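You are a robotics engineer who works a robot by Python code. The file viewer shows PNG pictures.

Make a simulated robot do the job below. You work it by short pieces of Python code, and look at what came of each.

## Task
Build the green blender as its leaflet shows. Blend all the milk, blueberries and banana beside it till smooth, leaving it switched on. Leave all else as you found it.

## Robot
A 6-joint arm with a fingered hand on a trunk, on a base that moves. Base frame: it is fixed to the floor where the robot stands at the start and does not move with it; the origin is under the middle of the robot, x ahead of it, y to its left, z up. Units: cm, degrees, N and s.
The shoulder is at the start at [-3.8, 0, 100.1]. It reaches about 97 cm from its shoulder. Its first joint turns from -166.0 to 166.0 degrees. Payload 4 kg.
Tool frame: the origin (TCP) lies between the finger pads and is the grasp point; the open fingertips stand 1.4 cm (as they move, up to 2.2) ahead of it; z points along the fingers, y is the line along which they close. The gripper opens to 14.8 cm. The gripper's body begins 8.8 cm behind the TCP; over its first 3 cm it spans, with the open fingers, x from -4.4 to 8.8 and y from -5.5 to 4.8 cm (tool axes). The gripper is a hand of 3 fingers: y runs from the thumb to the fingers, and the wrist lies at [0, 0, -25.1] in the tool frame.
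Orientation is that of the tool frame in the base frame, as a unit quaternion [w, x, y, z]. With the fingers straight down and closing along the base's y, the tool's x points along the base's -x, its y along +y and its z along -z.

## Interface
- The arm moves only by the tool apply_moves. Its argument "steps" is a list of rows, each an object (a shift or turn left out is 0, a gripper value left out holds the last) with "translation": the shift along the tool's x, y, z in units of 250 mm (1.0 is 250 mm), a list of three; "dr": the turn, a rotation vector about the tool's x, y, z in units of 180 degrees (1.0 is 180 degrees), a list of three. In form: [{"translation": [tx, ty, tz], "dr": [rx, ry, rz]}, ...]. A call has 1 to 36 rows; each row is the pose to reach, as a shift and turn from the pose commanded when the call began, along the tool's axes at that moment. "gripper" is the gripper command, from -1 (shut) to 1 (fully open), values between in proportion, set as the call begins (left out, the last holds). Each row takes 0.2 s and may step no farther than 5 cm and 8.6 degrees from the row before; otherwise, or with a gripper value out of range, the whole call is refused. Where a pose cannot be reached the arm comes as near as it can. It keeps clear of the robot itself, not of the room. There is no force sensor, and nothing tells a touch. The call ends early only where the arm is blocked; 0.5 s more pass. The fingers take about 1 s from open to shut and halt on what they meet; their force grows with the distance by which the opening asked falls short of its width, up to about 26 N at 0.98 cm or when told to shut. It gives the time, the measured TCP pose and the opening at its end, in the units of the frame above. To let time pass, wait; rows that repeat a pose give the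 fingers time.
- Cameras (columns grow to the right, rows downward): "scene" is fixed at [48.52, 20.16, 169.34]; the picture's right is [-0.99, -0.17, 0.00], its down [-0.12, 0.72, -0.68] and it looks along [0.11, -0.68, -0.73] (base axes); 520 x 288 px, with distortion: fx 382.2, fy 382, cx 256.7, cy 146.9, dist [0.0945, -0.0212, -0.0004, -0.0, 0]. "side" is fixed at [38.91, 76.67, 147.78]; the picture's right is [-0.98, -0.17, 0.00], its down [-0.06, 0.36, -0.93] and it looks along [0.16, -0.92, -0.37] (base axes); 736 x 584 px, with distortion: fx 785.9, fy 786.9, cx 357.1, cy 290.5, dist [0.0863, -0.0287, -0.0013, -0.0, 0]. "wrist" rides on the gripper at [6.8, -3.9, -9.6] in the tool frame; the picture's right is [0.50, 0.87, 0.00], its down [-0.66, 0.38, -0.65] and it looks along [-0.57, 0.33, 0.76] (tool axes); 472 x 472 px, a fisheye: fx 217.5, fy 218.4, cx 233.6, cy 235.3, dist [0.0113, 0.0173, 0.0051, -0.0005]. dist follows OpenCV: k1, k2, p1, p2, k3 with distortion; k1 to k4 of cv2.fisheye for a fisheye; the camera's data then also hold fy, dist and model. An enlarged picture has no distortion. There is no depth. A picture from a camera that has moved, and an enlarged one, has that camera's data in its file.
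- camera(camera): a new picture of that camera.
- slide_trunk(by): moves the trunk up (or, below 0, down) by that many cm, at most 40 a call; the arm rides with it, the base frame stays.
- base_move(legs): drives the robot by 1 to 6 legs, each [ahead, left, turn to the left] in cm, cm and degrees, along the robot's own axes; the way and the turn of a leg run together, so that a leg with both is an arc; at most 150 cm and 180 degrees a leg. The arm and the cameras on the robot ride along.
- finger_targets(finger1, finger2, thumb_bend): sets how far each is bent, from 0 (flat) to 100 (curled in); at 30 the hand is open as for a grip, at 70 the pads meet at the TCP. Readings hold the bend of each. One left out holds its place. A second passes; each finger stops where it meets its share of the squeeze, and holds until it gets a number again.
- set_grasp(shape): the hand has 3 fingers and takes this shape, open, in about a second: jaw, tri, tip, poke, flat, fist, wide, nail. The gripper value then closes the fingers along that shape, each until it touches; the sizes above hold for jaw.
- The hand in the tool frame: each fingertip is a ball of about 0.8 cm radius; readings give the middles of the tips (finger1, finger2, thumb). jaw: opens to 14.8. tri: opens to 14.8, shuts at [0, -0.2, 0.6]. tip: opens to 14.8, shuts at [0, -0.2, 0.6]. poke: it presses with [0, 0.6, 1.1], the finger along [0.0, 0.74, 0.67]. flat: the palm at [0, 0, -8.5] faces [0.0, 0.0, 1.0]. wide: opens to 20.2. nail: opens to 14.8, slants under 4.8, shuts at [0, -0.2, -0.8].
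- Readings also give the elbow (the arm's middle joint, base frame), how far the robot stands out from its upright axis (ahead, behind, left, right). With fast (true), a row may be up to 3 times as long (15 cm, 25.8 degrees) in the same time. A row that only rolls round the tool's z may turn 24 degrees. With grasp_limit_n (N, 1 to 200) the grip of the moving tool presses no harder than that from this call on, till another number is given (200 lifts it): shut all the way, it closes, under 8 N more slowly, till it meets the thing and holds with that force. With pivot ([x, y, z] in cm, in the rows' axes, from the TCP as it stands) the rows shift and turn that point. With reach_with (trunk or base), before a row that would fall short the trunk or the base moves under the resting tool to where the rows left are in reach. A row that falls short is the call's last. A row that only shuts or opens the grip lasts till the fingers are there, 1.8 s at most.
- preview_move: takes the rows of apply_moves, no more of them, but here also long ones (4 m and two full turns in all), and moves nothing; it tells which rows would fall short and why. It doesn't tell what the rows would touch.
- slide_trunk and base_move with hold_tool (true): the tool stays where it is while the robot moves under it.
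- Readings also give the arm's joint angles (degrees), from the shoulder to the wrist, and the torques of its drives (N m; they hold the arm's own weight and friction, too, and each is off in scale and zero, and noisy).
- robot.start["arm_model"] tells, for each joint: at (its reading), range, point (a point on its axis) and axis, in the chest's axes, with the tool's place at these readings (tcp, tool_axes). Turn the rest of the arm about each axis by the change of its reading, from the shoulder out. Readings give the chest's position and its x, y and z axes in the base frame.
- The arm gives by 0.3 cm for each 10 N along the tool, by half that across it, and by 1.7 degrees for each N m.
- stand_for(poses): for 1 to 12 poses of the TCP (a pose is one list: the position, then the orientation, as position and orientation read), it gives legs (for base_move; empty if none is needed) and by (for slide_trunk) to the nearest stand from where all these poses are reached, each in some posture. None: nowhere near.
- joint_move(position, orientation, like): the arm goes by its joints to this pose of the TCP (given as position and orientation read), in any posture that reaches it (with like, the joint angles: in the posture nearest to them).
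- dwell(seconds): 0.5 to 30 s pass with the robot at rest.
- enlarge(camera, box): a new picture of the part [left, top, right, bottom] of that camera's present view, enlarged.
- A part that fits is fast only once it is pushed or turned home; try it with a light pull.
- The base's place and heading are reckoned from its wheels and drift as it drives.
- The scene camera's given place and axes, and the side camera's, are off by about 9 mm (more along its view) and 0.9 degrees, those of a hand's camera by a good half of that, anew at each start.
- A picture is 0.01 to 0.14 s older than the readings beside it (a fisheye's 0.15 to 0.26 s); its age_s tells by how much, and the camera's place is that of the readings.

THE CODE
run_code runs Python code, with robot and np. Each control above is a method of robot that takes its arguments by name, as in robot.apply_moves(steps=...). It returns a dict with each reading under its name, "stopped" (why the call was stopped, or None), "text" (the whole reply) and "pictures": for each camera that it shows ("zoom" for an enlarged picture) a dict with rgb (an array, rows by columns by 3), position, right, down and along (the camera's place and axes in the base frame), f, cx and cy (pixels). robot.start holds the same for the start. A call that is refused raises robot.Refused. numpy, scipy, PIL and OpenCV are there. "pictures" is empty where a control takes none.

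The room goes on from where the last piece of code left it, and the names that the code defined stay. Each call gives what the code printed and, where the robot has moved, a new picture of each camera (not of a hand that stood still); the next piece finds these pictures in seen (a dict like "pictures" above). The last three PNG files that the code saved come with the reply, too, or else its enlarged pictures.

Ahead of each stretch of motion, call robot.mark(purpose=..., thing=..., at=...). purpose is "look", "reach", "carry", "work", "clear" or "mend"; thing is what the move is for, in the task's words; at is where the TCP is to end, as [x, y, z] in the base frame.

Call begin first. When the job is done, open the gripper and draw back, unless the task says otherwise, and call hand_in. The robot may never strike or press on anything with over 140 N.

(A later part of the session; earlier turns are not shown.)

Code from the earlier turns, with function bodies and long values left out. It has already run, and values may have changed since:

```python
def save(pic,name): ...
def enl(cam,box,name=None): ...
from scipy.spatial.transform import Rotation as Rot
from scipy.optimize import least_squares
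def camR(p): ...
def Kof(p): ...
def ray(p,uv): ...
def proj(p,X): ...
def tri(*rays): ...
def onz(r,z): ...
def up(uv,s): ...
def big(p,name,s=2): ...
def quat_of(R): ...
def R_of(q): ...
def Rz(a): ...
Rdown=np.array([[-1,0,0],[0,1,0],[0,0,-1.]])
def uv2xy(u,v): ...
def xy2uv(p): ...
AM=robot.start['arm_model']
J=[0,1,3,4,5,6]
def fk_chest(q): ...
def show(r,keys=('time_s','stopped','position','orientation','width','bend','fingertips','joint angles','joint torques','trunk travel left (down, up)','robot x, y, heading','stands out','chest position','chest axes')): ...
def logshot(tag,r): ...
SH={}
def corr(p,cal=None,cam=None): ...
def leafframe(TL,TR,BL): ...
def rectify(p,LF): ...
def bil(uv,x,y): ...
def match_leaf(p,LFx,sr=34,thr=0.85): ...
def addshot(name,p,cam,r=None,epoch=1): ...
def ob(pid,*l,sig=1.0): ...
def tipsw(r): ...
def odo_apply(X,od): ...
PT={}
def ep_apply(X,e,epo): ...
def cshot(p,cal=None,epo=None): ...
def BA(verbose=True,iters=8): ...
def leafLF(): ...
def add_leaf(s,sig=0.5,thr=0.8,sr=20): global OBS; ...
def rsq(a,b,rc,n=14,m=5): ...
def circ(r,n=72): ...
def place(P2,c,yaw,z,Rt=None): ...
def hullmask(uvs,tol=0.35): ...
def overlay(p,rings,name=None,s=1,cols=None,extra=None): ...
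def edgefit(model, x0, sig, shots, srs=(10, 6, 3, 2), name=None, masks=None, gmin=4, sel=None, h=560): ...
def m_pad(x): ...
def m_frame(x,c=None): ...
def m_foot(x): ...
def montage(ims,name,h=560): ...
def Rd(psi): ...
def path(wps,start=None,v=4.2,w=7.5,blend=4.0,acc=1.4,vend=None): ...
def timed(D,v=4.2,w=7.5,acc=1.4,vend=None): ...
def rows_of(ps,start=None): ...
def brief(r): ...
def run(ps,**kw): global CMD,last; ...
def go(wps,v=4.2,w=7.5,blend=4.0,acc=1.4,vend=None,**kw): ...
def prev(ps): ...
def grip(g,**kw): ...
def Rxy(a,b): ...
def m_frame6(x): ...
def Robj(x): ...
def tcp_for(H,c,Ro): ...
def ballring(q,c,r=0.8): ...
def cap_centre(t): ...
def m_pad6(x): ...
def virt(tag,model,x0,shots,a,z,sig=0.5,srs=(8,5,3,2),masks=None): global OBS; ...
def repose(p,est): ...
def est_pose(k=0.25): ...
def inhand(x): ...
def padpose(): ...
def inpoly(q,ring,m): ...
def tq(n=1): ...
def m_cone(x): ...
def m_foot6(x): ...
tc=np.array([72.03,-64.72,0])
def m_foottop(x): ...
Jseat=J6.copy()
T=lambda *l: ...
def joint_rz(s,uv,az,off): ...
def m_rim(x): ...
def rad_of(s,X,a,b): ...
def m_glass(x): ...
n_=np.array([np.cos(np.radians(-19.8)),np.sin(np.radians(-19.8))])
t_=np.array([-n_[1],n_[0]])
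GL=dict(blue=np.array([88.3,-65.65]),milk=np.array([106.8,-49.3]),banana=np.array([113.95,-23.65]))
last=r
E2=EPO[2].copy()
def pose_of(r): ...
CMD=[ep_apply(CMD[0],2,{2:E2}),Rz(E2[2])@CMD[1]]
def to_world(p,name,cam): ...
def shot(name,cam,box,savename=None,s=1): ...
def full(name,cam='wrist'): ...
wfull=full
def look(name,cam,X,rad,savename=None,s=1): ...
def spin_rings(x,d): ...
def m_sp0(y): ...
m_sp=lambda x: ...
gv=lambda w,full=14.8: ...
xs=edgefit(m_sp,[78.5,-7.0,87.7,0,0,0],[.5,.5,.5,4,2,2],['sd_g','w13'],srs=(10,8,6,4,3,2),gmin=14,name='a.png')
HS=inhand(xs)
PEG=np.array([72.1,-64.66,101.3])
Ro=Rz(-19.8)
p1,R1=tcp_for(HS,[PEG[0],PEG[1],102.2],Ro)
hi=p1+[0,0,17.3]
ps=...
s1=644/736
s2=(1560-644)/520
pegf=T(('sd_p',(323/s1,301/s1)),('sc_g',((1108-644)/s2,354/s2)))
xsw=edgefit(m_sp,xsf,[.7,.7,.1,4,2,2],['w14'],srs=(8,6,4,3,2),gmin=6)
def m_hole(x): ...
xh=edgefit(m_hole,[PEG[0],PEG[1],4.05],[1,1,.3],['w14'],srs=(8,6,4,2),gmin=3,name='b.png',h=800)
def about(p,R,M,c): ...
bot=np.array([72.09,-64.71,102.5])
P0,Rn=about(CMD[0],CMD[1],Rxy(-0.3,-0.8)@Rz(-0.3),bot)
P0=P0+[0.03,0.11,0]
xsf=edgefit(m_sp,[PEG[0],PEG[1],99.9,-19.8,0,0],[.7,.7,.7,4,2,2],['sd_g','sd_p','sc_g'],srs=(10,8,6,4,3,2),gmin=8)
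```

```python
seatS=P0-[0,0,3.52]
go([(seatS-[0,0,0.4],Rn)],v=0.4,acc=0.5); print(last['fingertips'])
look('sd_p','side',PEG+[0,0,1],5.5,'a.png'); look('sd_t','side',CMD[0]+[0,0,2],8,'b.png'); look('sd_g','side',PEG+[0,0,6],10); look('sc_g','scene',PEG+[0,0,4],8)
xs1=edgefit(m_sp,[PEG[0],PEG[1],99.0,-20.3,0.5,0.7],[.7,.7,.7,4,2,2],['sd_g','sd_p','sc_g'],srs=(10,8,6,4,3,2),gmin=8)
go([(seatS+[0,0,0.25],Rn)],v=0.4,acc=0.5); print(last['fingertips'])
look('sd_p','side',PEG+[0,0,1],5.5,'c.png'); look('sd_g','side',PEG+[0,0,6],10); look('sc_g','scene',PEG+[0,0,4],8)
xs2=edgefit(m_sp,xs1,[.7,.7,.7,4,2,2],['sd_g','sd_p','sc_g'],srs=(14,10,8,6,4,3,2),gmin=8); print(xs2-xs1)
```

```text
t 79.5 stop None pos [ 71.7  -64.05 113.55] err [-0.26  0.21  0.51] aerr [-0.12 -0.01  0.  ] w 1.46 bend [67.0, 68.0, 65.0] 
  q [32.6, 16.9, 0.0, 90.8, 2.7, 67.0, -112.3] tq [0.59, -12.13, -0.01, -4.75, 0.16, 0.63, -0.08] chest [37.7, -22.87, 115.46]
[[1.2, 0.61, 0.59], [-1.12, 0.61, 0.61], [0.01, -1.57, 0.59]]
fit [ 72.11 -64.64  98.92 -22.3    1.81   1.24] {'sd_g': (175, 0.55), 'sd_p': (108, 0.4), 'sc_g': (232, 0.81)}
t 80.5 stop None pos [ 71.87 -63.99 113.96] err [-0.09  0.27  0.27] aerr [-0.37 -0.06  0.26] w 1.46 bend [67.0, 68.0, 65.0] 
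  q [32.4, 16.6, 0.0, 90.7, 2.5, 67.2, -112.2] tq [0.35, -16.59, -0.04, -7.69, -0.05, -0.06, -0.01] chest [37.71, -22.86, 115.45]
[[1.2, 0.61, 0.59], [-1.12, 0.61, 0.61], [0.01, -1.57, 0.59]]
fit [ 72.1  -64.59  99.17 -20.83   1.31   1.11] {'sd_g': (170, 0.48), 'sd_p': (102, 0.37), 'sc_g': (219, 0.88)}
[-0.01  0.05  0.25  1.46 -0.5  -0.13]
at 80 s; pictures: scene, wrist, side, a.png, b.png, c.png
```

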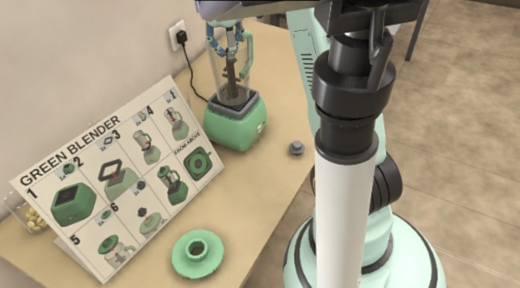

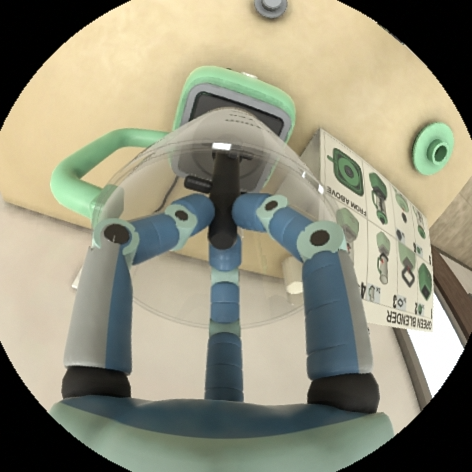

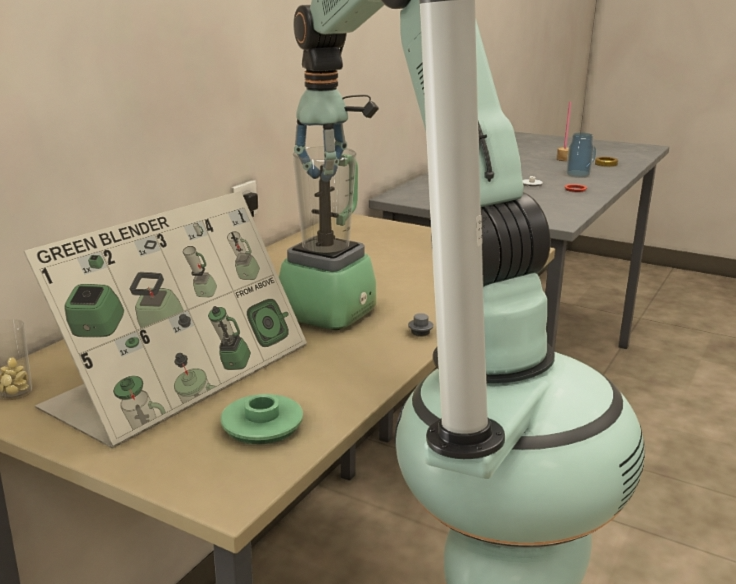

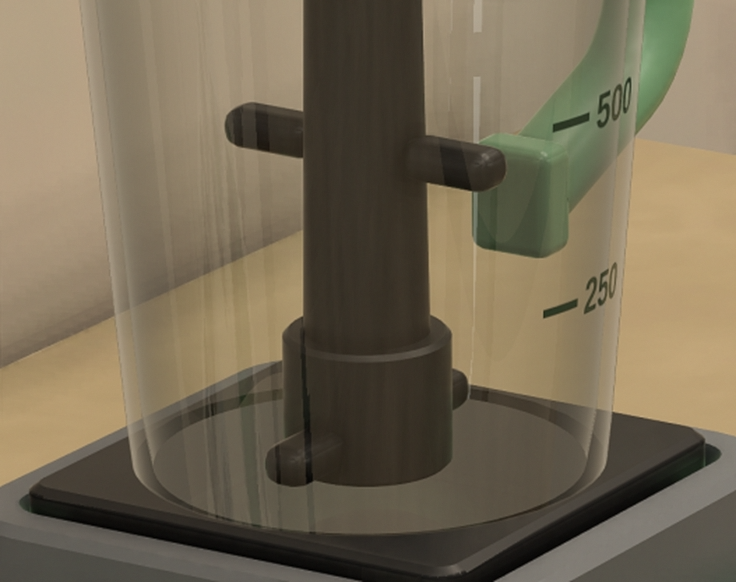

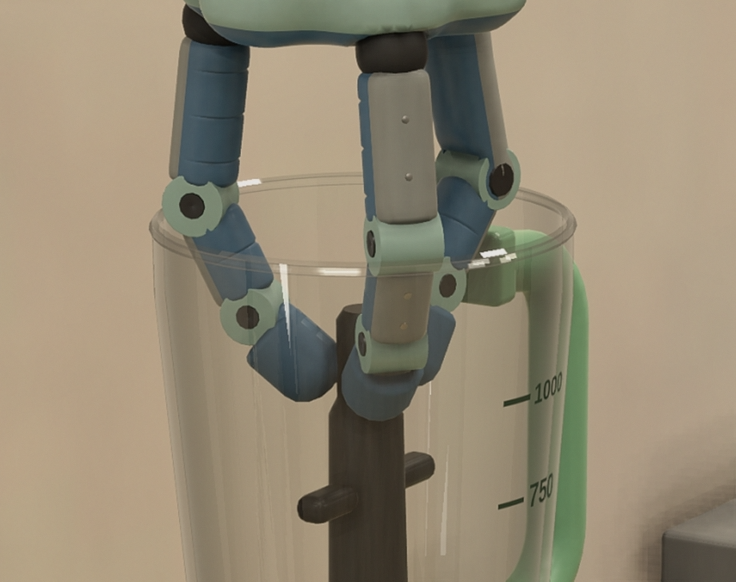

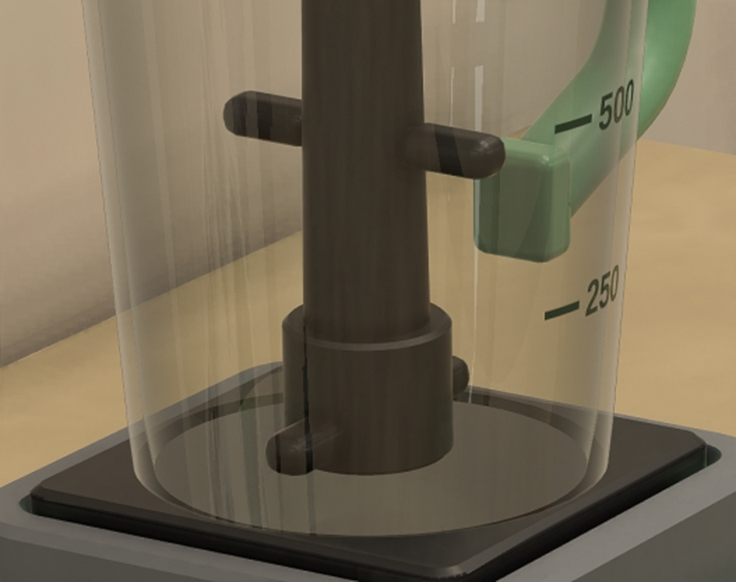

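```python
def chest(r=None):
    r=r or last; return ep_apply(r['chest position'],2,{2:E2}),Rz(E2[2])@np.array(r['chest axes']).T
QR=np.array(AM['range'])
def ik(p,R,q0):
    cp,Cc=chest(); U,_,Vt=np.linalg.svd(Cc); Cc=U@Vt; pc_=Cc.T@(p-cp); Rc=Cc.T@R
    def f(y):
        q=np.zeros(7); q[J]=y; a,b,_=fk_chest(q); return np.r_[a-pc_,np.degrees(Rot.from_matrix(b@Rc.T).as_rotvec())*.5]
    s=least_squares(f,np.array(q0)[J],method='lm',xtol=1e-6,ftol=1e-6); q=np.zeros(7); q[J]=s.x
    return q,np.abs(s.fun).max(),fk_chest(q)[2]@Cc.T+cp
def hand_pts(rt):
    # spheres (x,y,z,r) in the tool frame for fingertip radius rt
    rm=np.interp(rt,[1.5,3.2,6.2,8.2],[4.45,5.2,6.3,6.7]); zm=np.interp(rt,[1.5,8.2],[-3.6,-4.7]); rd=np.interp(rt,[1.5,3.2,6.2,8.2],[2.9,4.2,6.6,7.9]); zd=np.interp(rt,[1.5,8.2],[-.5,-1.4])
    ch=np.array([[3.3,-8.8],[rm,zm],[rd,zd],[rt,.6]]); S=[]
    for az in (30,150,270):
        e=np.array([np.cos(np.radians(az)),np.sin(np.radians(az))])
        for a,b in zip(ch[:-1],ch[1:]):
            for t in np.linspace(0,1,4): c=a+(b-a)*t; S.append([*(e*c[0]),c[1],1.15])
    for z,r in ((-9.6,3.9),(-11,3.6),(-12.6,2.7),(-14.5,2.1),(-16.5,2.1),(-18.5,3.0),(-20.5,3.0)):
        for c in circ(r,18): S.append([*c,z,1.0])
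    e=np.array([.866,-.5])
    for r,z,rr in ((5.5,-11,.8),(7,-11,.8),(8.2,-10.6,1.6),(9,-11.5,1.6),(8.5,-13.2,.6),(6,-13.2,.6)): S.append([*(e*r),z,rr])
    return np.array(S)
LO,LEX,LEY=leafLF(); lex=LEX/np.linalg.norm(LEX); ley=LEY/np.linalg.norm(LEY); lnn=np.cross(lex,ley)
LT=PT['leafTL']; LW=41.6; LH=np.linalg.norm(PT['leafBL']-LT)+.2
JT=np.array([72.1,-64.64]); ZR=117.05
def dists(P,skip=()):
    D={}; X=P[:,:3]; r=P[:,3]; uvv=np.c_[X[:,:2]@n_,X[:,:2]@t_]
    d=X-LT; a=d@lex; b=d@ley; D['leaf']=np.sqrt((a-np.clip(a,0,LW))**2+(b-np.clip(b,0,LH))**2+(d@lnn)**2)-0.4-r
    D['wall']=125-uvv[:,0]-r; D['table']=np.where(uvv[:,0]>60,X[:,2]-84.8-r,99)
    rr=np.linalg.norm(X[:,:2]-JT,axis=1); zc=np.clip(X[:,2],99,ZR-.15); D['jug']=np.hypot(rr-(4.4+(zc-99)/18*1.3),X[:,2]-zc)-0.2-r
    D['spindle']=np.hypot(rr,X[:,2]-np.clip(X[:,2],99,113.6))-1.1-r
    ju=xy2uv(JT); dv=uvv[:,1]-ju[1]; D['handle']=np.sqrt((uvv[:,0]-ju[0])**2+(dv-np.clip(dv,-9.5,-6))**2+(X[:,2]-np.clip(X[:,2],104,115.3))**2)-1-r
    e=np.maximum(np.abs(np.c_[uvv-ju,X[:,2]-90.5])-[8.2,8.2,6],0); D['base']=np.linalg.norm(e,axis=1)-r
    for k,g in GL.items(): D[k]=np.hypot(np.maximum(np.linalg.norm(X[:,:2]-g,axis=1)-2.9,0),np.maximum(X[:,2]-96.4,0))-r
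    return {k:v.min() for k,v in D.items() if k not in skip}
GH=11.7
GLP=np.array([[*c*(2.87+z/GH*.39)/2.87,z,0.05] for z in np.linspace(0,-GH,8) for c in circ(2.87,20)])
def check(ps,rt=3.6,held=None,skip=(),q0=None,every=1,verbose=False):
    q=np.array(q0 if q0 is not None else last['joint angles']); best={}; HP=hand_pts(rt); qs=[]; wr=[]
    for i,(p,R) in list(enumerate(ps))[::every]+[(len(ps)-1,ps[-1])]:
        q,e,pts=ik(p,R,q); qs.append(q); wr.append(e)
        w=pts[5]; fa=(w-pts[4])/np.linalg.norm(w-pts[4]); ax=np.cross(fa,R[:,2]); ax/=np.linalg.norm(ax)+1e-9
        A=np.array([[*(w+ax*s),3.9] for s in(-3,0,3)]+[[*(w-fa*s),5.0] for s in(6,10,15,20,25,32)])
        parts={'hand':np.c_[HP[:,:3]@R.T+p,HP[:,3]],'arm':A}
        if held is not None: parts['glass']=np.c_[(GLP[:,:3]@held[1].T+held[0])@R.T+p,GLP[:,3]]
        for nm,P in parts.items():
            for k,v in dists(P,skip).items():
                if v<best.get((nm,k),(5,0))[0]: best[(nm,k)]=(round(float(v),1),i)
    qs=np.array(qs); print('n',len(ps),'ikerr %.2f'%max(wr),'qmin',qs.min(0).round(0),'qmax',qs.max(0).round(0),'maxstep',np.abs(np.diff(qs,axis=0)).max(0).round(0)); print('   ',best)
    if verbose: print(qs.round(0))
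    return q
def tiltR(az,ang): return Rot.from_rotvec(np.radians(ang)*np.array([-np.sin(np.radians(az)),np.cos(np.radians(az)),0])).as_matrix()  # top leans toward az
def glass_grasp(g,phi,th,depth=2.5,zr=96.4):
    R=tiltR(phi+180,th)@Rd(phi-90); c=np.array([g[0],g[1],zr-depth]); return c-0.6*R[:,2],R
q,e,_=ik(*CMD,last['joint angles']); print(q,e,last['joint angles'])
for k,phi,th in (('milk',-18,10),('milk',-18,15),('blue',-40,10),('blue',30,15),('banana',5,10),('banana',10,15)):
    p,R=glass_grasp(GL[k],phi,th); print(k,phi,th); print(check([(p,R)],rt=5.3,skip=(k,),q0=[0,50,0,50,0,70,0]))
```

```text
[  32.64   17.54    0.     89.73    2.67   67.57 -112.32] 5.3192694874234537e-14 [32.4, 16.6, 0.0, 90.7, 2.5, 67.2, -112.2]
milk -18 10
n 1 ikerr 0.00 qmin [ 1. 54.  0. 57.  1. 54. -3.] qmax [ 1. 54.  0. 57.  1. 54. -3.] maxstep [0. 0. 0. 0. 0. 0. 0.]
    {('hand', 'wall'): (3.9, 0)}
[ 0.67 53.53  0.   56.79  0.74 53.9  -3.45]
milk -18 15
n 1 ikerr 0.00 qmin [ 1. 50.  0. 65.  1. 44. -4.] qmax [ 1. 50.  0. 65.  1. 44. -4.] maxstep [0. 0. 0. 0. 0. 0. 0.]
    {('hand', 'wall'): (4.0, 0)}
[ 0.77 49.82  0.   65.24  1.28 44.18 -3.97]
blue -40 10
n 1 ikerr 0.00 qmin [21. 42.  0. 82.  3. 41. -3.] qmax [21. 42.  0. 82.  3. 41. -3.] maxstep [0. 0. 0. 0. 0. 0. 0.]
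    {('hand', 'leaf'): (3.0, 0), ('hand', 'jug'): (3.8, 0), ('hand', 'base'): (0.1, 0), ('arm', 'jug'): (1.4, 0)}
[20.85 41.56  0.   81.9   3.39 41.17 -3.35]
blue 30 15
n 1 ikerr 0.00 qmin [ 27.  46.   0.  74.  22.  53. -90.] qmax [ 27.  46.   0.  74.  22.  53. -90.] maxstep [0. 0. 0. 0. 0. 0. 0.]
    {('hand', 'jug'): (-0.4, 0), ('hand', 'spindle'): (3.5, 0), ('hand', 'base'): (1.8, 0), ('arm', 'jug'): (0.2, 0)}
[ 26.64  45.93   0.    74.43  21.72  53.   -89.81]
banana 5 10
n 1 ikerr 0.00 qmin [-21.  60.   0.  45.  -1.  60.  -5.] qmax [-21.  60.   0.  45.  -1.  60.  -5.] maxstep [0. 0. 0. 0. 0. 0. 0.]
    {('hand', 'leaf'): (2.9, 0), ('hand', 'wall'): (4.1, 0), ('arm', 'leaf'): (4.8, 0)}
[-20.5   59.66   0.    44.98  -1.31  59.97  -4.62]
banana 10 15
n 1 ikerr 0.00 qmin [-20.  55.   0.  55.   1.  50. -12.] qmax [-20.  55.   0.  55.   1.  50. -12.] maxstep [0. 0. 0. 0. 0. 0. 0.]
    {('hand', 'leaf'): (1.8, 0), ('hand', 'wall'): (4.0, 0), ('arm', 'leaf'): (4.4, 0)}
[-19.83  55.01   0.    55.3    1.11  49.51 -11.54]
at 80 s; pictures: none, as the robot has not moved
```

```python
def W(u,v,z): return np.r_[uv2xy(u,v),z]
go([(seatS+[0,0,0.05],Rn)],v=0.4,acc=0.5)
robot.mark(purpose='clear',thing='spindle of the green blender',at=(seatS+[0,0,7]).tolist())
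r=grip(gv(2.6)); print(r['fingertips'])
go([(seatS+[0,0,6.5],Rn)],v=2.2,acc=0.9)
look('sd_g','side',PEG+[0,0,6],10,'a.png'); look('sc_g','scene',PEG+[0,0,4],8); look('sd_p','side',PEG+[0,0,1],5.5)
xs1=edgefit(m_sp,[PEG[0],PEG[1],98.9,-20.3,0.5,0.7],[.7,.7,.7,4,2,2],['sd_g','sd_p','sc_g'],srs=(10,8,6,4,3,2),gmin=8)
pM,RM=glass_grasp(GL['milk'],-18,12)
ps=path([(W(93,-34,121.5),Rd(-42)),(W(108,-19,118.5),tiltR(162,10)@Rd(-90)),(pM-RM[:,2]*0+[0,0,14]+np.r_[-2*n_,0],RM),(pM+[0,0,7],RM)],v=4,blend=5)
check(ps,rt=5.3); prev(ps)
```

```text
t 81.0 stop None pos [ 71.74 -63.93 113.83] err [-0.22  0.33  0.34] aerr [-0.48 -0.03  0.26] w 1.46 bend [67.0, 68.0, 65.0] 
  q [32.4, 16.7, 0.0, 90.8, 2.5, 67.1, -112.1] tq [0.96, -15.07, -0.24, -7.27, 0.13, 0.14, -0.09] chest [37.71, -22.87, 115.45]
t 82.5 stop None pos [ 71.94 -63.95 113.87] err [-0.02  0.31  0.38] aerr [-0.18 -0.23  0.  ] w 2.37 bend [66.0, 67.0, 63.0] 
  q [32.6, 16.7, 0.0, 90.6, 2.7, 67.2, -112.3] tq [-0.6, -13.4, -0.23, -5.4, 0.47, 0.3, -0.08] chest [37.67, -23.09, 115.43]
[[1.39, 0.76, 0.52], [-1.35, 0.75, 0.38], [-0.04, -1.94, 0.54]]
t 84.1 stop None pos [ 71.68 -63.88 120.2 ] err [-0.28  0.38  0.26] aerr [-0.48 -0.03  0.  ] w 2.59 bend [63.0, 63.0, 63.0] 
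  q [33.0, 14.4, 0.0, 83.4, 2.4, 76.7, -112.3] tq [0.58, -15.28, -0.1, -7.95, -0.06, 0.06, 0.0] chest [37.71, -23.09, 115.43]
fit [ 72.13 -64.71  98.83 -21.82   0.85   0.49] {'sd_g': (221, 0.83), 'sd_p': (69, 0.53), 'sc_g': (262, 0.75)}
n 16 ikerr 0.00 qmin [   1.   16.    0.   58.    1.   57. -110.] qmax [32. 47.  0. 81.  5. 81. -3.] maxstep [ 3.  4.  0.  3.  1.  3. 11.]
    {('hand', 'jug'): (1.3, 0), ('hand', 'handle'): (2.5, 0), ('hand', 'leaf'): (4.1, 10), ('hand', 'wall'): (3.9, 15), ('hand', 'milk'): (2.9, 15)}
every row is in reach
fingertips at the last pose, as now bent (base frame): [[108.5, -47.7, 101.3], [107.3, -51.3, 101.3], [104.9, -48.6, 100.6]]
at 84 s; pictures: scene, wrist, side, a.png
```

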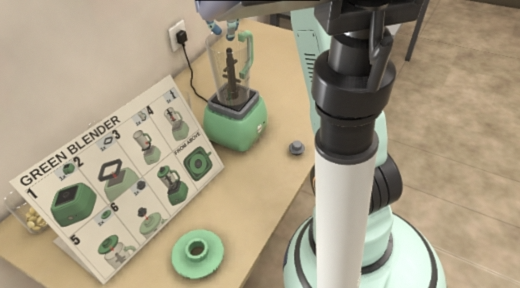

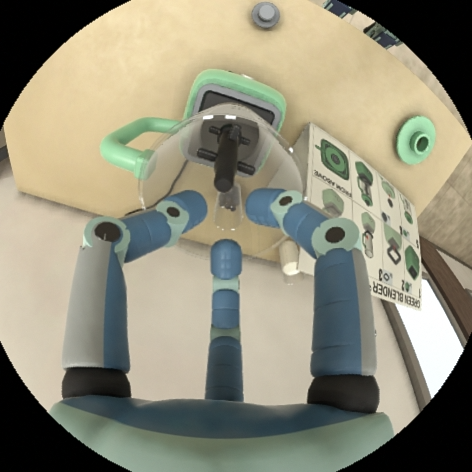

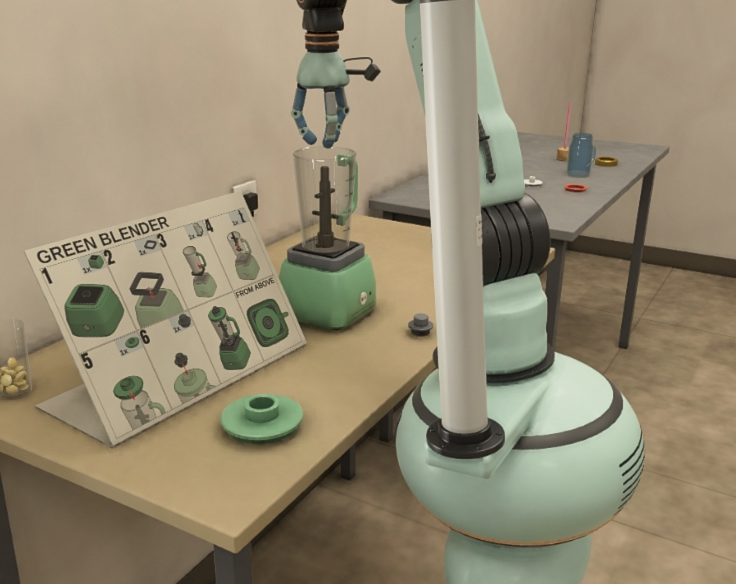

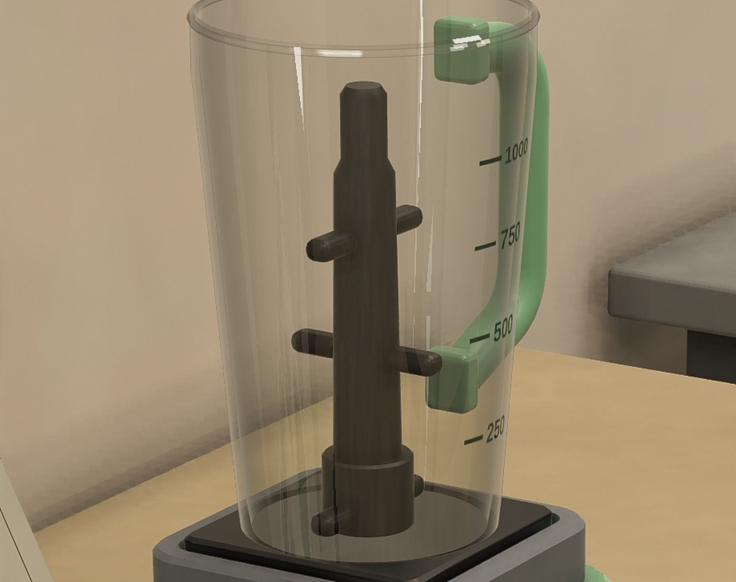

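```python
def est_pose(k=0.25):
    p,R=pose_of(last); dv=Rot.from_matrix(R@CMD[1].T).as_rotvec()
    return CMD[0]+k*(p-CMD[0]),Rot.from_rotvec(k*dv).as_matrix()@CMD[1]
look('sd_g','side',tc+[0,0,99.5],8.5); look('sc_g','scene',tc+[0,0,99.5],8.5)
J6=edgefit(m_foottop,Jseat,[1,1,1,5,1,1],['sd_g','sc_g'],srs=(5,4,3,2))
robot.mark(purpose='reach',thing='glass of milk',at=pM.tolist())
ps=path([(W(92.5,-34.5,123),Rd(-42)),(W(108,-19,118.5),tiltR(162,10)@Rd(-90)),(pM+[0,0,14]+np.r_[-2*n_,0],RM),(pM+[0,0,7],RM)],v=4,blend=5)
run(ps,gripper=gv(9.2)); print(last['fingertips'])
wfull('w15'); look('w15_m','wrist',np.r_[GL['milk'],93],5.5)
def m_gl(x):
    c=np.array([x[0],x[1],0]); return [(place(circ(2.87),c,0,x[2]-.1),'all'),(place(circ(2.48),c,0,x[2]-GH),'none'),(place(circ(2.6),c,0,93.2),'none')]
overlay(SH['w15_m'],[a for a,b in m_gl([*GL['milk'],96.4])],'a.png',s=2);
```

```text
fit [ 72.06 -64.61  96.89  69.8   -0.94  -0.06] {'sd_g': (62, 0.52), 'sc_g': (64, 0.37)}
t 87.7 stop None pos [106.44 -49.09 101.74] err [-0.24  0.17  0.25] aerr [-0.13  0.1  -0.13] w 9.22 bend [45.0, 45.0, 45.0] 
  q [0.5, 46.8, 0.0, 58.0, 0.5, 57.4, -3.0] tq [0.18, -24.3, -0.06, -7.64, 0.12, -0.28, -0.09] chest [37.7, -23.08, 115.43]
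[[4.59, 2.75, 0.67], [-4.78, 2.65, 0.57], [0.0, -5.38, 0.61]]
at 88 s; pictures: scene, wrist, side, a.png
```

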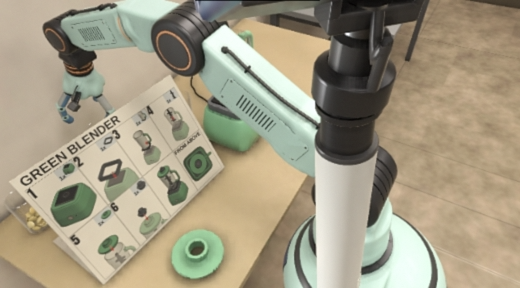

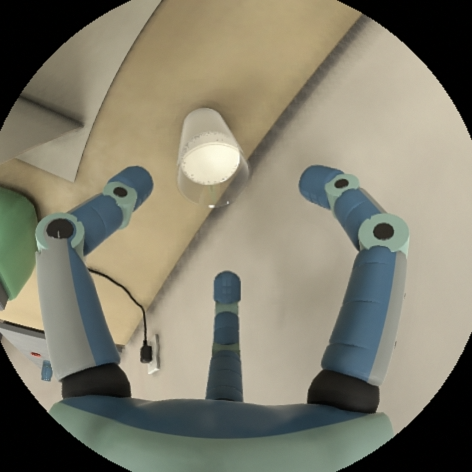

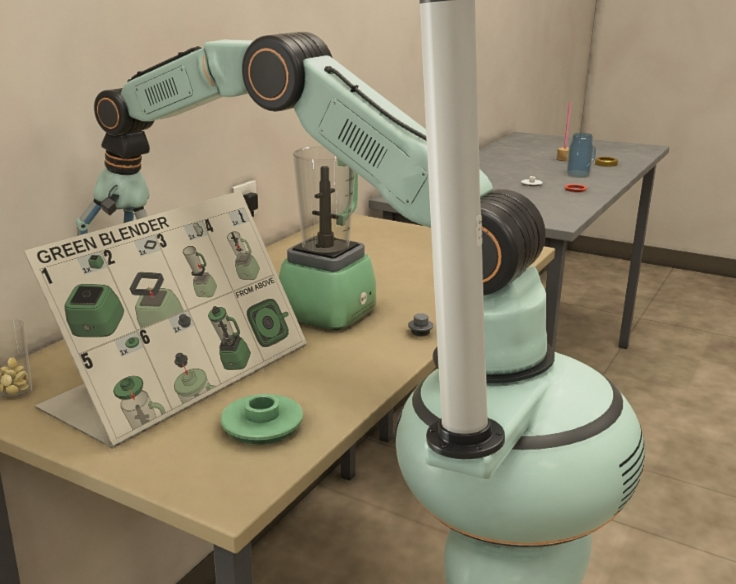

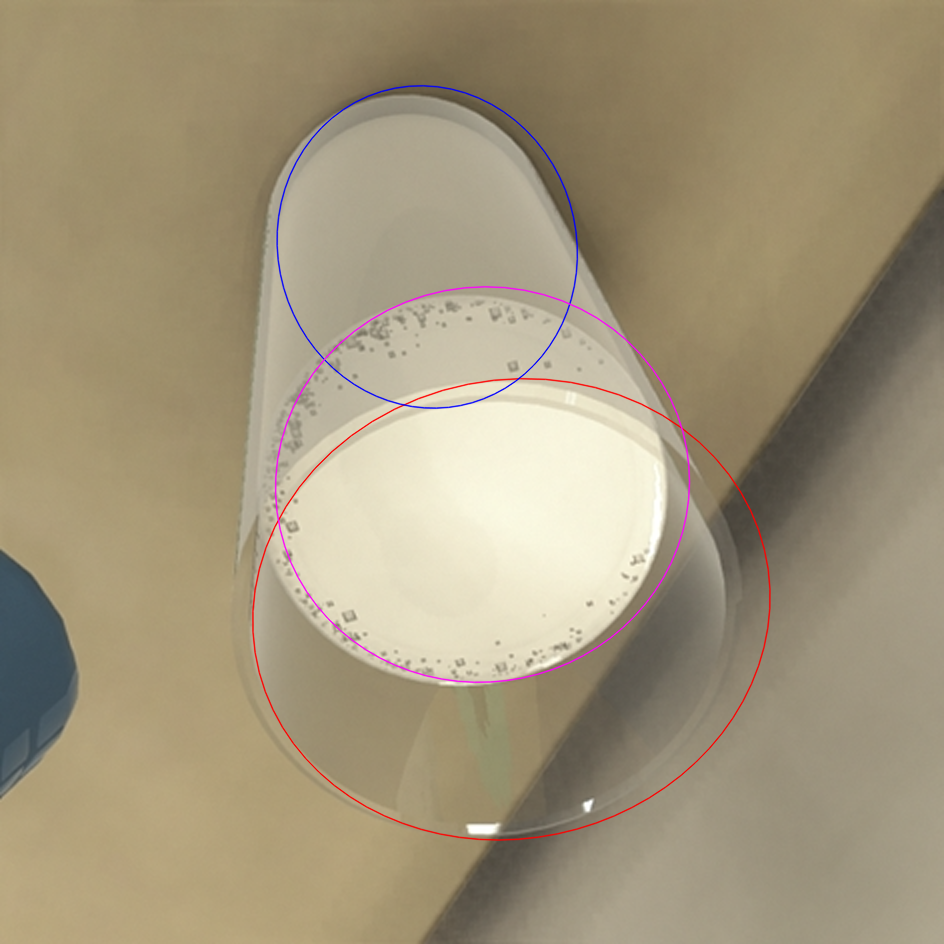

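```python
GD=dict(rt=2.83,rb=2.45)
def m_gl6(x):  # x[:3] = centre of the rim
    c=np.array(x[:3]); Rt=Rxy(x[3],x[4]); out=[(place(circ(GD['rt']),c,0,-.05,Rt),'all')]
    for z in np.linspace(-1,-GH+.1,12): out.append((place(circ(GD['rt']+(GD['rt']-GD['rb'])*z/GH),c,0,z,Rt),'hull'))
    return out
def m_tmp(x):
    GD['rt'],GD['rb']=x[3],x[4]; return m_gl6([x[0],x[1],x[2],0,0])
x=edgefit(m_tmp,[106.58,-49.22,96.4,2.82,2.45],[.5,.5,.03,.1,.1],['w15_m'],srs=(7,5,3,2),gmin=1.5,name='a.png',h=800); m_tmp(x)
GL['milk']=x[:2].copy(); pM,RM=glass_grasp(GL['milk'],-18,12)
robot.mark(purpose='reach',thing='glass of milk',at=pM.tolist())
go([(pM+[0,0,4.5],RM),(pM,RM)],v=2.2,acc=0.9,blend=1.5)
r=grip(-1,grasp_limit_n=18); print(r['fingertips'])
wfull('w16'); look('w16_m','wrist',np.r_[GL['milk'],94],5.5)
xg=edgefit(m_gl6,[*GL['milk'],96.4,0,0],[.5,.5,.2,3,3],['w16_m'],srs=(9,7,5,3,2),gmin=1.5,name='b.png',h=800)
```

```text
fit [106.59 -49.47  96.1    2.87   2.44] {'w15_m': (152, 0.33)}
t 89.1 stop None pos [106.13 -49.39  94.73] err [-0.34  0.04  0.24] aerr [-0.13  0.1  -0.13] w 9.22 bend [45.0, 45.0, 45.0] 
  q [0.7, 51.0, 0.0, 61.7, 0.6, 49.4, -3.4] tq [-0.26, -24.38, -0.07, -7.48, -0.05, -0.27, 0.0] chest [37.7, -23.08, 115.43]
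t 91.2 stop None pos [106.13 -49.38  94.68] err [-0.34  0.05  0.19] aerr [-0.13  0.1  -0.13] w 5.21 bend [56.0, 57.0, 55.0] 
  q [0.7, 51.0, 0.0, 61.7, 0.6, 49.4, -3.4] tq [-0.06, -24.86, -0.04, -8.52, -0.02, -0.26, -0.02] chest [37.72, -23.08, 115.43]
[[2.95, 1.79, 0.59], [-2.64, 1.65, 0.59], [-0.04, -3.43, 0.49]]
fit [106.46 -49.32  96.41   0.96   0.4 ] {'w16_m': (106, 0.56)}
at 91 s; pictures: scene, wrist, side, a.png, b.png
```

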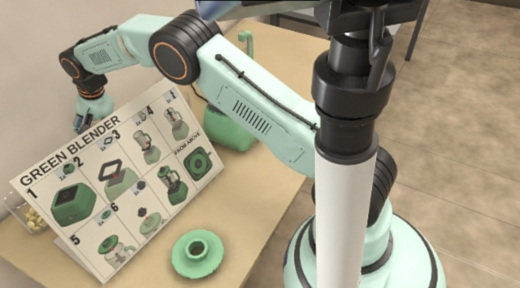

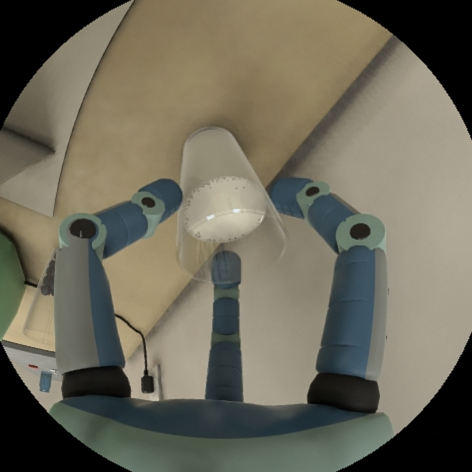

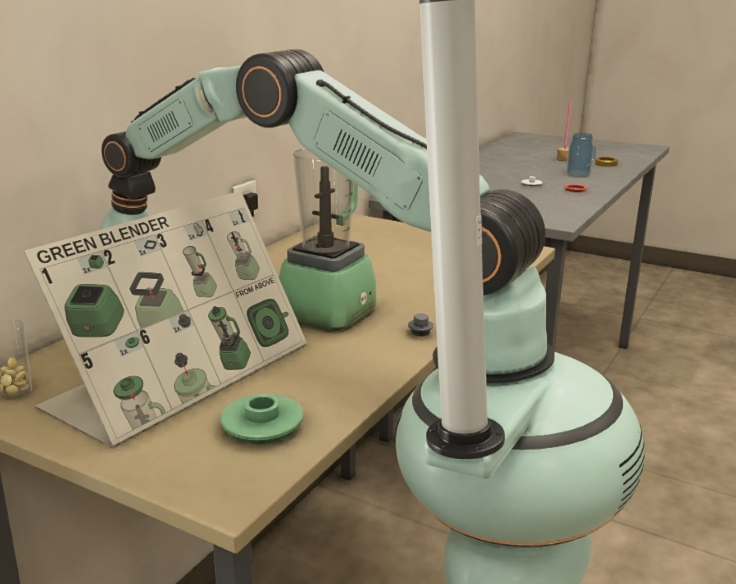

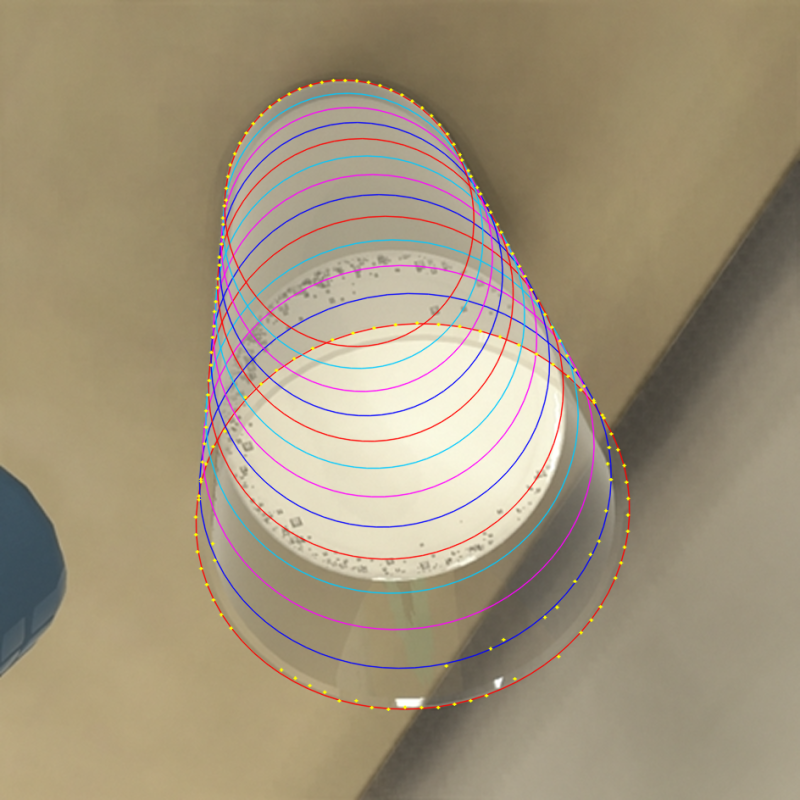

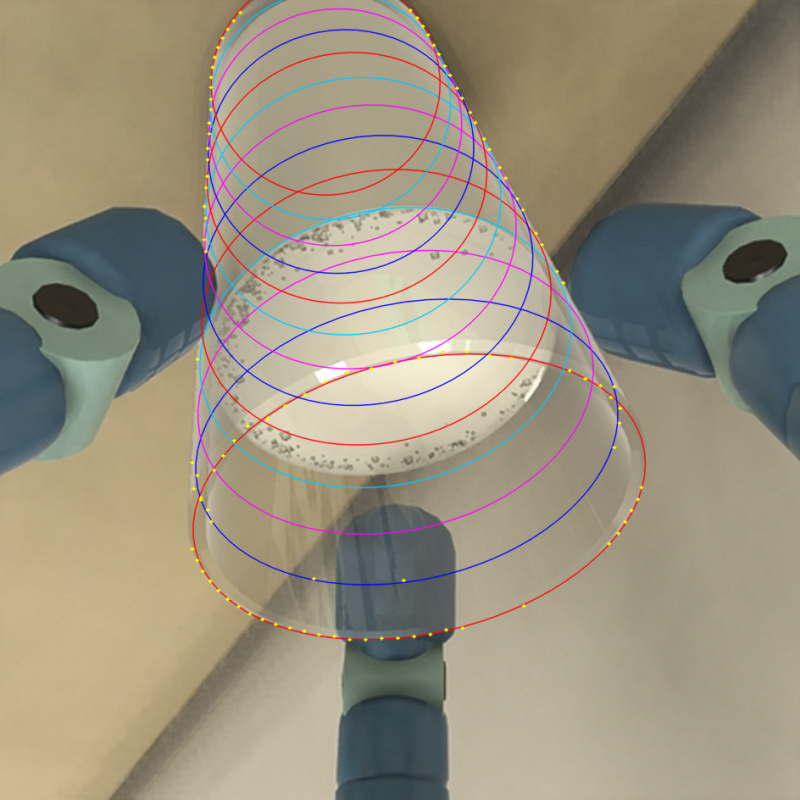

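```python
GD['rt'],GD['rb']=2.87,2.44
robot.mark(purpose='carry',thing='glass of milk',at=[72,-67,122])
go([(pM+[0,0,3],RM)],v=1.5,acc=.6); print(last['fingertips'])
def glass_inhand(name,pred,nm=None):
    p,R=est_pose(); c=p+R@pred[0]; Rg=R@pred[1]
    shot(name,'wrist',[150,110,310,300])
    def mod(x):
        Rt=Rot.from_rotvec(np.radians(x[3]*Rg[:,0]+x[4]*Rg[:,1])).as_matrix()@Rg; cc=c+Rg@np.array(x[:3])
        return [(r_@Rt.T+cc,k) for r_,k in m_gl6([0,0,0,0,0])]
    x=edgefit(mod,[0,0,0,0,0],[.5,.5,.4,4,4],[name],srs=(9,7,5,3,2),gmin=1.5,name=nm,h=700)
    Rt=Rot.from_rotvec(np.radians(x[3]*Rg[:,0]+x[4]*Rg[:,1])).as_matrix()@Rg
    return R.T@(c+Rg@x[:3]-p),R.T@Rt
HG0=(RM.T@(np.r_[GL['milk'],96.3]-pM),RM.T)
HG=glass_inhand('w17',HG0,'a.png')
def pour_pose(H,phi,L,beta,T_):
    Rg=tiltR(beta,T_)@Rz(beta-phi); c=np.array(L)-Rg@np.array([2.87*np.cos(np.radians(phi)),2.87*np.sin(np.radians(phi)),0]); return tcp_for(H,c,Rg)
beta=70.2; eb=np.array([np.cos(np.radians(beta)),np.sin(np.radians(beta)),0]); el=np.array([-eb[1],eb[0],0])
def lip(al,lat,h): return np.r_[JT,ZR]+al*eb+lat*el+[0,0,h]
q=np.array([20,20,0,80,0,70,-110.])
for T_ in (30,40,50,60,75,90,100,110,120,135):
    print(T_,end=' '); q=check([pour_pose(HG,-18,lip(-1.6,1.8,4),beta,T_)],held=HG,skip=('milk',),q0=q)
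```

```text
t 92.6 stop None pos [106.36 -49.19  97.77] err [-0.11  0.24  0.28] aerr [-0.13  0.1  -0.13] w 5.17 bend [56.0, 58.0, 56.0] 
  q [0.6, 48.8, 0.0, 61.0, 0.6, 52.3, -3.2] tq [-0.09, -24.95, 0.02, -8.52, 0.04, -0.23, -0.02] chest [37.72, -23.09, 115.43]
[[2.93, 1.79, 0.42], [-2.73, 1.52, 0.49], [-0.04, -3.43, 0.49]]
fit [-0.15 -0.21 -0.17  0.54 -0.7 ] {'w17': (129, 0.43)}
30 n 1 ikerr 0.00 qmin [  32.   11.    0.   90.  -13.   65. -118.] qmax [  32.   11.    0.   90.  -13.   65. -118.] maxstep [0. 0. 0. 0. 0. 0. 0.]
    {('hand', 'jug'): (1.7, 0), ('hand', 'handle'): (3.3, 0), ('glass', 'jug'): (-0.2, 0), ('glass', 'spindle'): (4.4, 0), ('glass', 'handle'): (-0.8, 0)}
40 n 1 ikerr 0.00 qmin [  27.    8.    0.   95.  -26.   60. -107.] qmax [  27.    8.    0.   95.  -26.   60. -107.] maxstep [0. 0. 0. 0. 0. 0. 0.]
    {('hand', 'jug'): (2.1, 0), ('hand', 'handle'): (3.5, 0), ('glass', 'jug'): (0.3, 0), ('glass', 'handle'): (-0.8, 0)}
50 n 1 ikerr 0.00 qmin [ 23.   6.   0. 100. -39.  58. -95.] qmax [ 23.   6.   0. 100. -39.  58. -95.] maxstep [0. 0. 0. 0. 0. 0. 0.]
    {('hand', 'jug'): (2.4, 0), ('hand', 'handle'): (3.8, 0), ('glass', 'jug'): (0.8, 0), ('glass', 'handle'): (-0.6, 0)}
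60 n 1 ikerr 0.00 qmin [ 18.   5.   0. 105. -54.  58. -81.] qmax [ 18.   5.   0. 105. -54.  58. -81.] maxstep [0. 0. 0. 0. 0. 0. 0.]
    {('hand', 'jug'): (2.8, 0), ('hand', 'handle'): (4.1, 0), ('glass', 'jug'): (1.6, 0), ('glass', 'handle'): (0.8, 0)}
75 n 1 ikerr 0.00 qmin [ 12.   6.   0. 112. -73.  64. -63.] qmax [ 12.   6.   0. 112. -73.  64. -63.] maxstep [0. 0. 0. 0. 0. 0. 0.]
    {('hand', 'jug'): (3.4, 0), ('hand', 'handle'): (4.7, 0), ('glass', 'jug'): (2.9, 0), ('glass', 'handle'): (3.1, 0)}
90 n 1 ikerr 0.00 qmin [  8.  11.   0. 117. -87.  75. -48.] qmax [  8.  11.   0. 117. -87.  75. -48.] maxstep [0. 0. 0. 0. 0. 0. 0.]
    {('hand', 'jug'): (3.7, 0), ('glass', 'jug'): (4.0, 0)}
100 n 1 ikerr 0.00 qmin [  6.  15.   0. 120. -95.  83. -40.] qmax [  6.  15.   0. 120. -95.  83. -40.] maxstep [0. 0. 0. 0. 0. 0. 0.]
    {('hand', 'jug'): (2.8, 0), ('glass', 'jug'): (4.6, 0)}
110 n 1 ikerr 0.00 qmin [   6.   19.    0.  121. -100.   93.  -33.] qmax [   6.   19.    0.  121. -100.   93.  -33.] maxstep [0. 0. 0. 0. 0. 0. 0.]
    {('hand', 'jug'): (1.4, 0), ('glass', 'jug'): (4.8, 0)}
120 n 1 ikerr 0.00 qmin [   6.   25.    0.  122. -105.  102.  -28.] qmax [   6.   25.    0.  122. -105.  102.  -28.] maxstep [0. 0. 0. 0. 0. 0. 0.]
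    {('hand', 'jug'): (-0.0, 0), ('glass', 'jug'): (4.8, 0)}
135 n 1 ikerr 0.00 qmin [   9.   34.    0.  121. -111.  117.  -22.] qmax [   9.   34.    0.  121. -111.  117.  -22.] maxstep [0. 0. 0. 0. 0. 0. 0.]
    {('hand', 'jug'): (-1.0, 0), ('hand', 'spindle'): (3.7, 0), ('arm', 'leaf'): (4.6, 0), ('glass', 'jug'): (4.7, 0)}
at 93 s; pictures: scene, wrist, side, a.png
```

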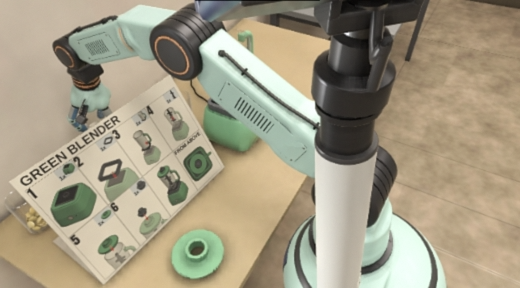

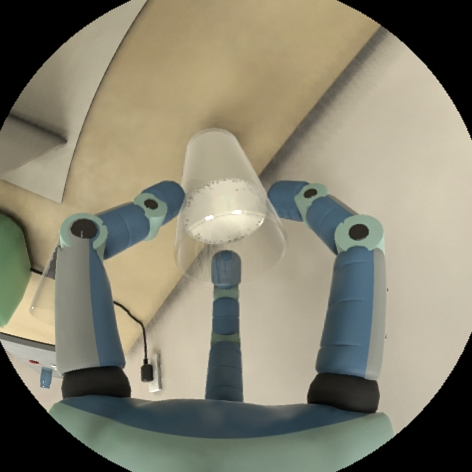

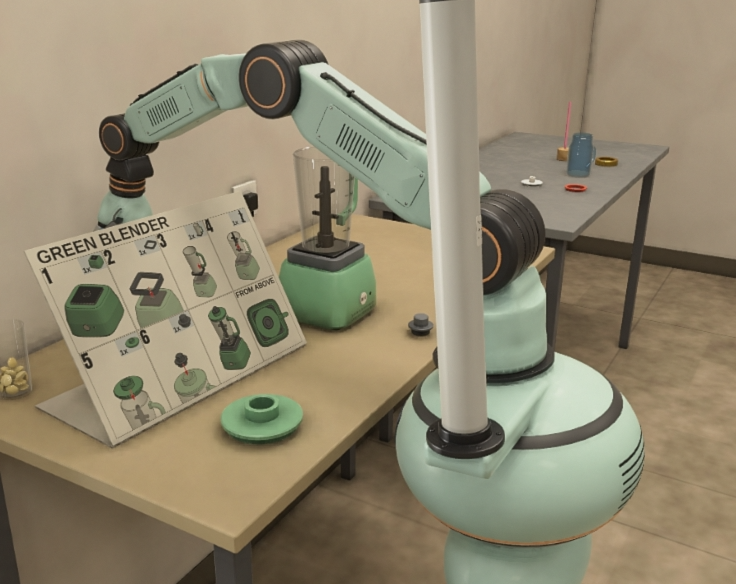

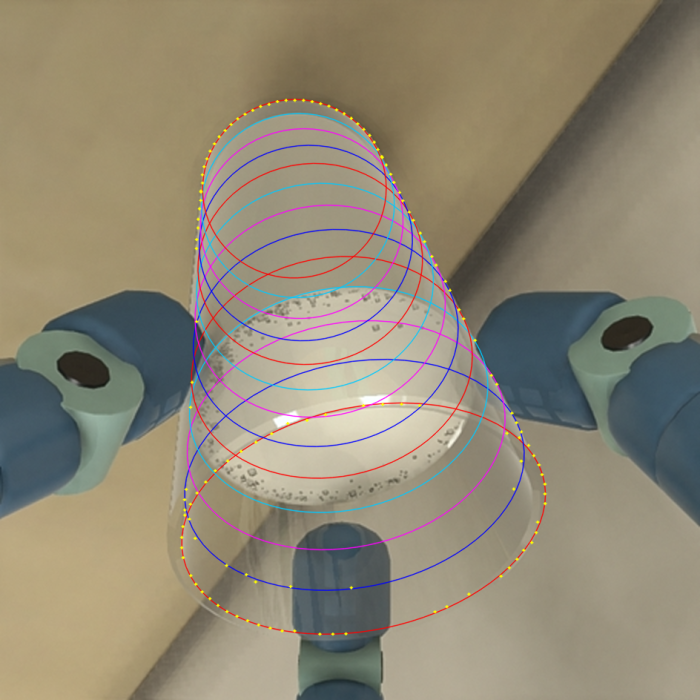

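```python
def setbeta(b):
    global beta,eb,el
    beta=b; eb=np.array([np.cos(np.radians(b)),np.sin(np.radians(b)),0]); el=np.array([-eb[1],eb[0],0])
setbeta(100)
def milk_pose(T_):
    return pour_pose(HG,-18,lip(np.interp(T_,[25,45,70],[-4.5,-2.2,-1.6]),-1.7,np.interp(T_,[25,45,70,95,110],[6.0,4.5,3.3,3.3,4.0])),beta,T_)
q=np.array([20,20,0,80,0,70,-140.])
for T_ in (25,35,45,50,60,75,90,100,108):
    print(T_,end=' '); q=check([milk_pose(T_)],held=HG,skip=('milk',),q0=q)
def upright(H,u,v,zrim,yaw,T_=0,phi=-18): return tcp_for(H,W(u,v,zrim),tiltR(phi+yaw,T_)@Rz(yaw))
wpsM=[upright(HG,116.5,-10.5,105,0),upright(HG,109,-17,123,22),upright(HG,101,-29,127.5,60),upright(HG,96.5,-41,126.5,100,12),milk_pose(30),milk_pose(42)]
ps=path(wpsM,v=3.2,w=6,blend=5,acc=0.7); check(ps,held=HG,skip=('milk',)); prev(ps)
```

```text
25 n 1 ikerr 0.00 qmin [  33.   20.    0.   72.   -2.   71. -153.] qmax [  33.   20.    0.   72.   -2.   71. -153.] maxstep [0. 0. 0. 0. 0. 0. 0.]
    {('hand', 'jug'): (3.6, 0), ('hand', 'handle'): (4.5, 0), ('glass', 'jug'): (1.8, 0), ('glass', 'handle'): (3.3, 0)}
35 n 1 ikerr 0.00 qmin [  30.   12.    0.   86.  -10.   56. -147.] qmax [  30.   12.    0.   86.  -10.   56. -147.] maxstep [0. 0. 0. 0. 0. 0. 0.]
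    {('hand', 'jug'): (3.1, 0), ('hand', 'handle'): (4.0, 0), ('glass', 'jug'): (1.4, 0), ('glass', 'handle'): (3.3, 0)}
45 n 1 ikerr 0.00 qmin [  27.    6.    0.   98.  -21.   44. -135.] qmax [  27.    6.    0.   98.  -21.   44. -135.] maxstep [0. 0. 0. 0. 0. 0. 0.]
    {('hand', 'jug'): (2.8, 0), ('hand', 'handle'): (3.7, 0), ('glass', 'jug'): (1.0, 0), ('glass', 'handle'): (3.2, 0)}
50 n 1 ikerr 0.00 qmin [  25.    4.    0.  102.  -29.   39. -127.] qmax [  25.    4.    0.  102.  -29.   39. -127.] maxstep [0. 0. 0. 0. 0. 0. 0.]
    {('hand', 'jug'): (2.7, 0), ('hand', 'handle'): (3.7, 0), ('glass', 'jug'): (1.2, 0), ('glass', 'handle'): (3.5, 0)}
60 n 1 ikerr 0.00 qmin [  22.    1.    0.  111.  -53.   32. -103.] qmax [  22.    1.    0.  111.  -53.   32. -103.] maxstep [0. 0. 0. 0. 0. 0. 0.]
    {('hand', 'jug'): (2.6, 0), ('hand', 'handle'): (3.6, 0), ('glass', 'jug'): (1.5, 0), ('glass', 'handle'): (3.9, 0)}
75 n 1 ikerr 0.00 qmin [ 17.   0.   0. 122. -94.  36. -62.] qmax [ 17.   0.   0. 122. -94.  36. -62.] maxstep [0. 0. 0. 0. 0. 0. 0.]
    {('hand', 'jug'): (2.6, 0), ('hand', 'handle'): (3.8, 0), ('glass', 'jug'): (2.3, 0), ('glass', 'handle'): (4.5, 0)}
90 n 1 ikerr 0.00 qmin [  14.    3.    0.  130. -118.   52.  -36.] qmax [  14.    3.    0.  130. -118.   52.  -36.] maxstep [0. 0. 0. 0. 0. 0. 0.]
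    {('hand', 'jug'): (3.0, 0), ('hand', 'handle'): (4.3, 0), ('glass', 'jug'): (3.3, 0)}
100 n 1 ikerr 0.00 qmin [  12.    7.    0.  133. -127.   65.  -26.] qmax [  12.    7.    0.  133. -127.   65.  -26.] maxstep [0. 0. 0. 0. 0. 0. 0.]
    {('hand', 'jug'): (2.3, 0), ('hand', 'handle'): (4.9, 0), ('glass', 'jug'): (4.2, 0)}
108 n 1 ikerr 0.00 qmin [  12.   11.    0.  135. -131.   76.  -21.] qmax [  12.   11.    0.  135. -131.   76.  -21.] maxstep [0. 0. 0. 0. 0. 0. 0.]
    {('hand', 'jug'): (1.5, 0), ('glass', 'jug'): (4.7, 0)}
n 32 ikerr 0.00 qmin [   0.    8.    0.   48.  -17.   47. -148.] qmax [34. 49.  0. 94. 13. 96. -3.] maxstep [3. 4. 0. 7. 4. 8. 8.]
    {('hand', 'wall'): (4.8, 0), ('glass', 'table'): (3.0, 0), ('glass', 'leaf'): (3.2, 13), ('glass', 'jug'): (0.3, 21), ('glass', 'handle'): (3.3, 31), ('hand', 'jug'): (2.9, 31), ('hand', 'handle'): (3.8, 31)}
every row is in reach
fingertips at the last pose, as now bent (base frame): [[71.6, -69.1, 121.4], [77.1, -68.4, 121.6], [75.2, -73.0, 124.1]]
at 93 s; pictures: scene, wrist, side
```

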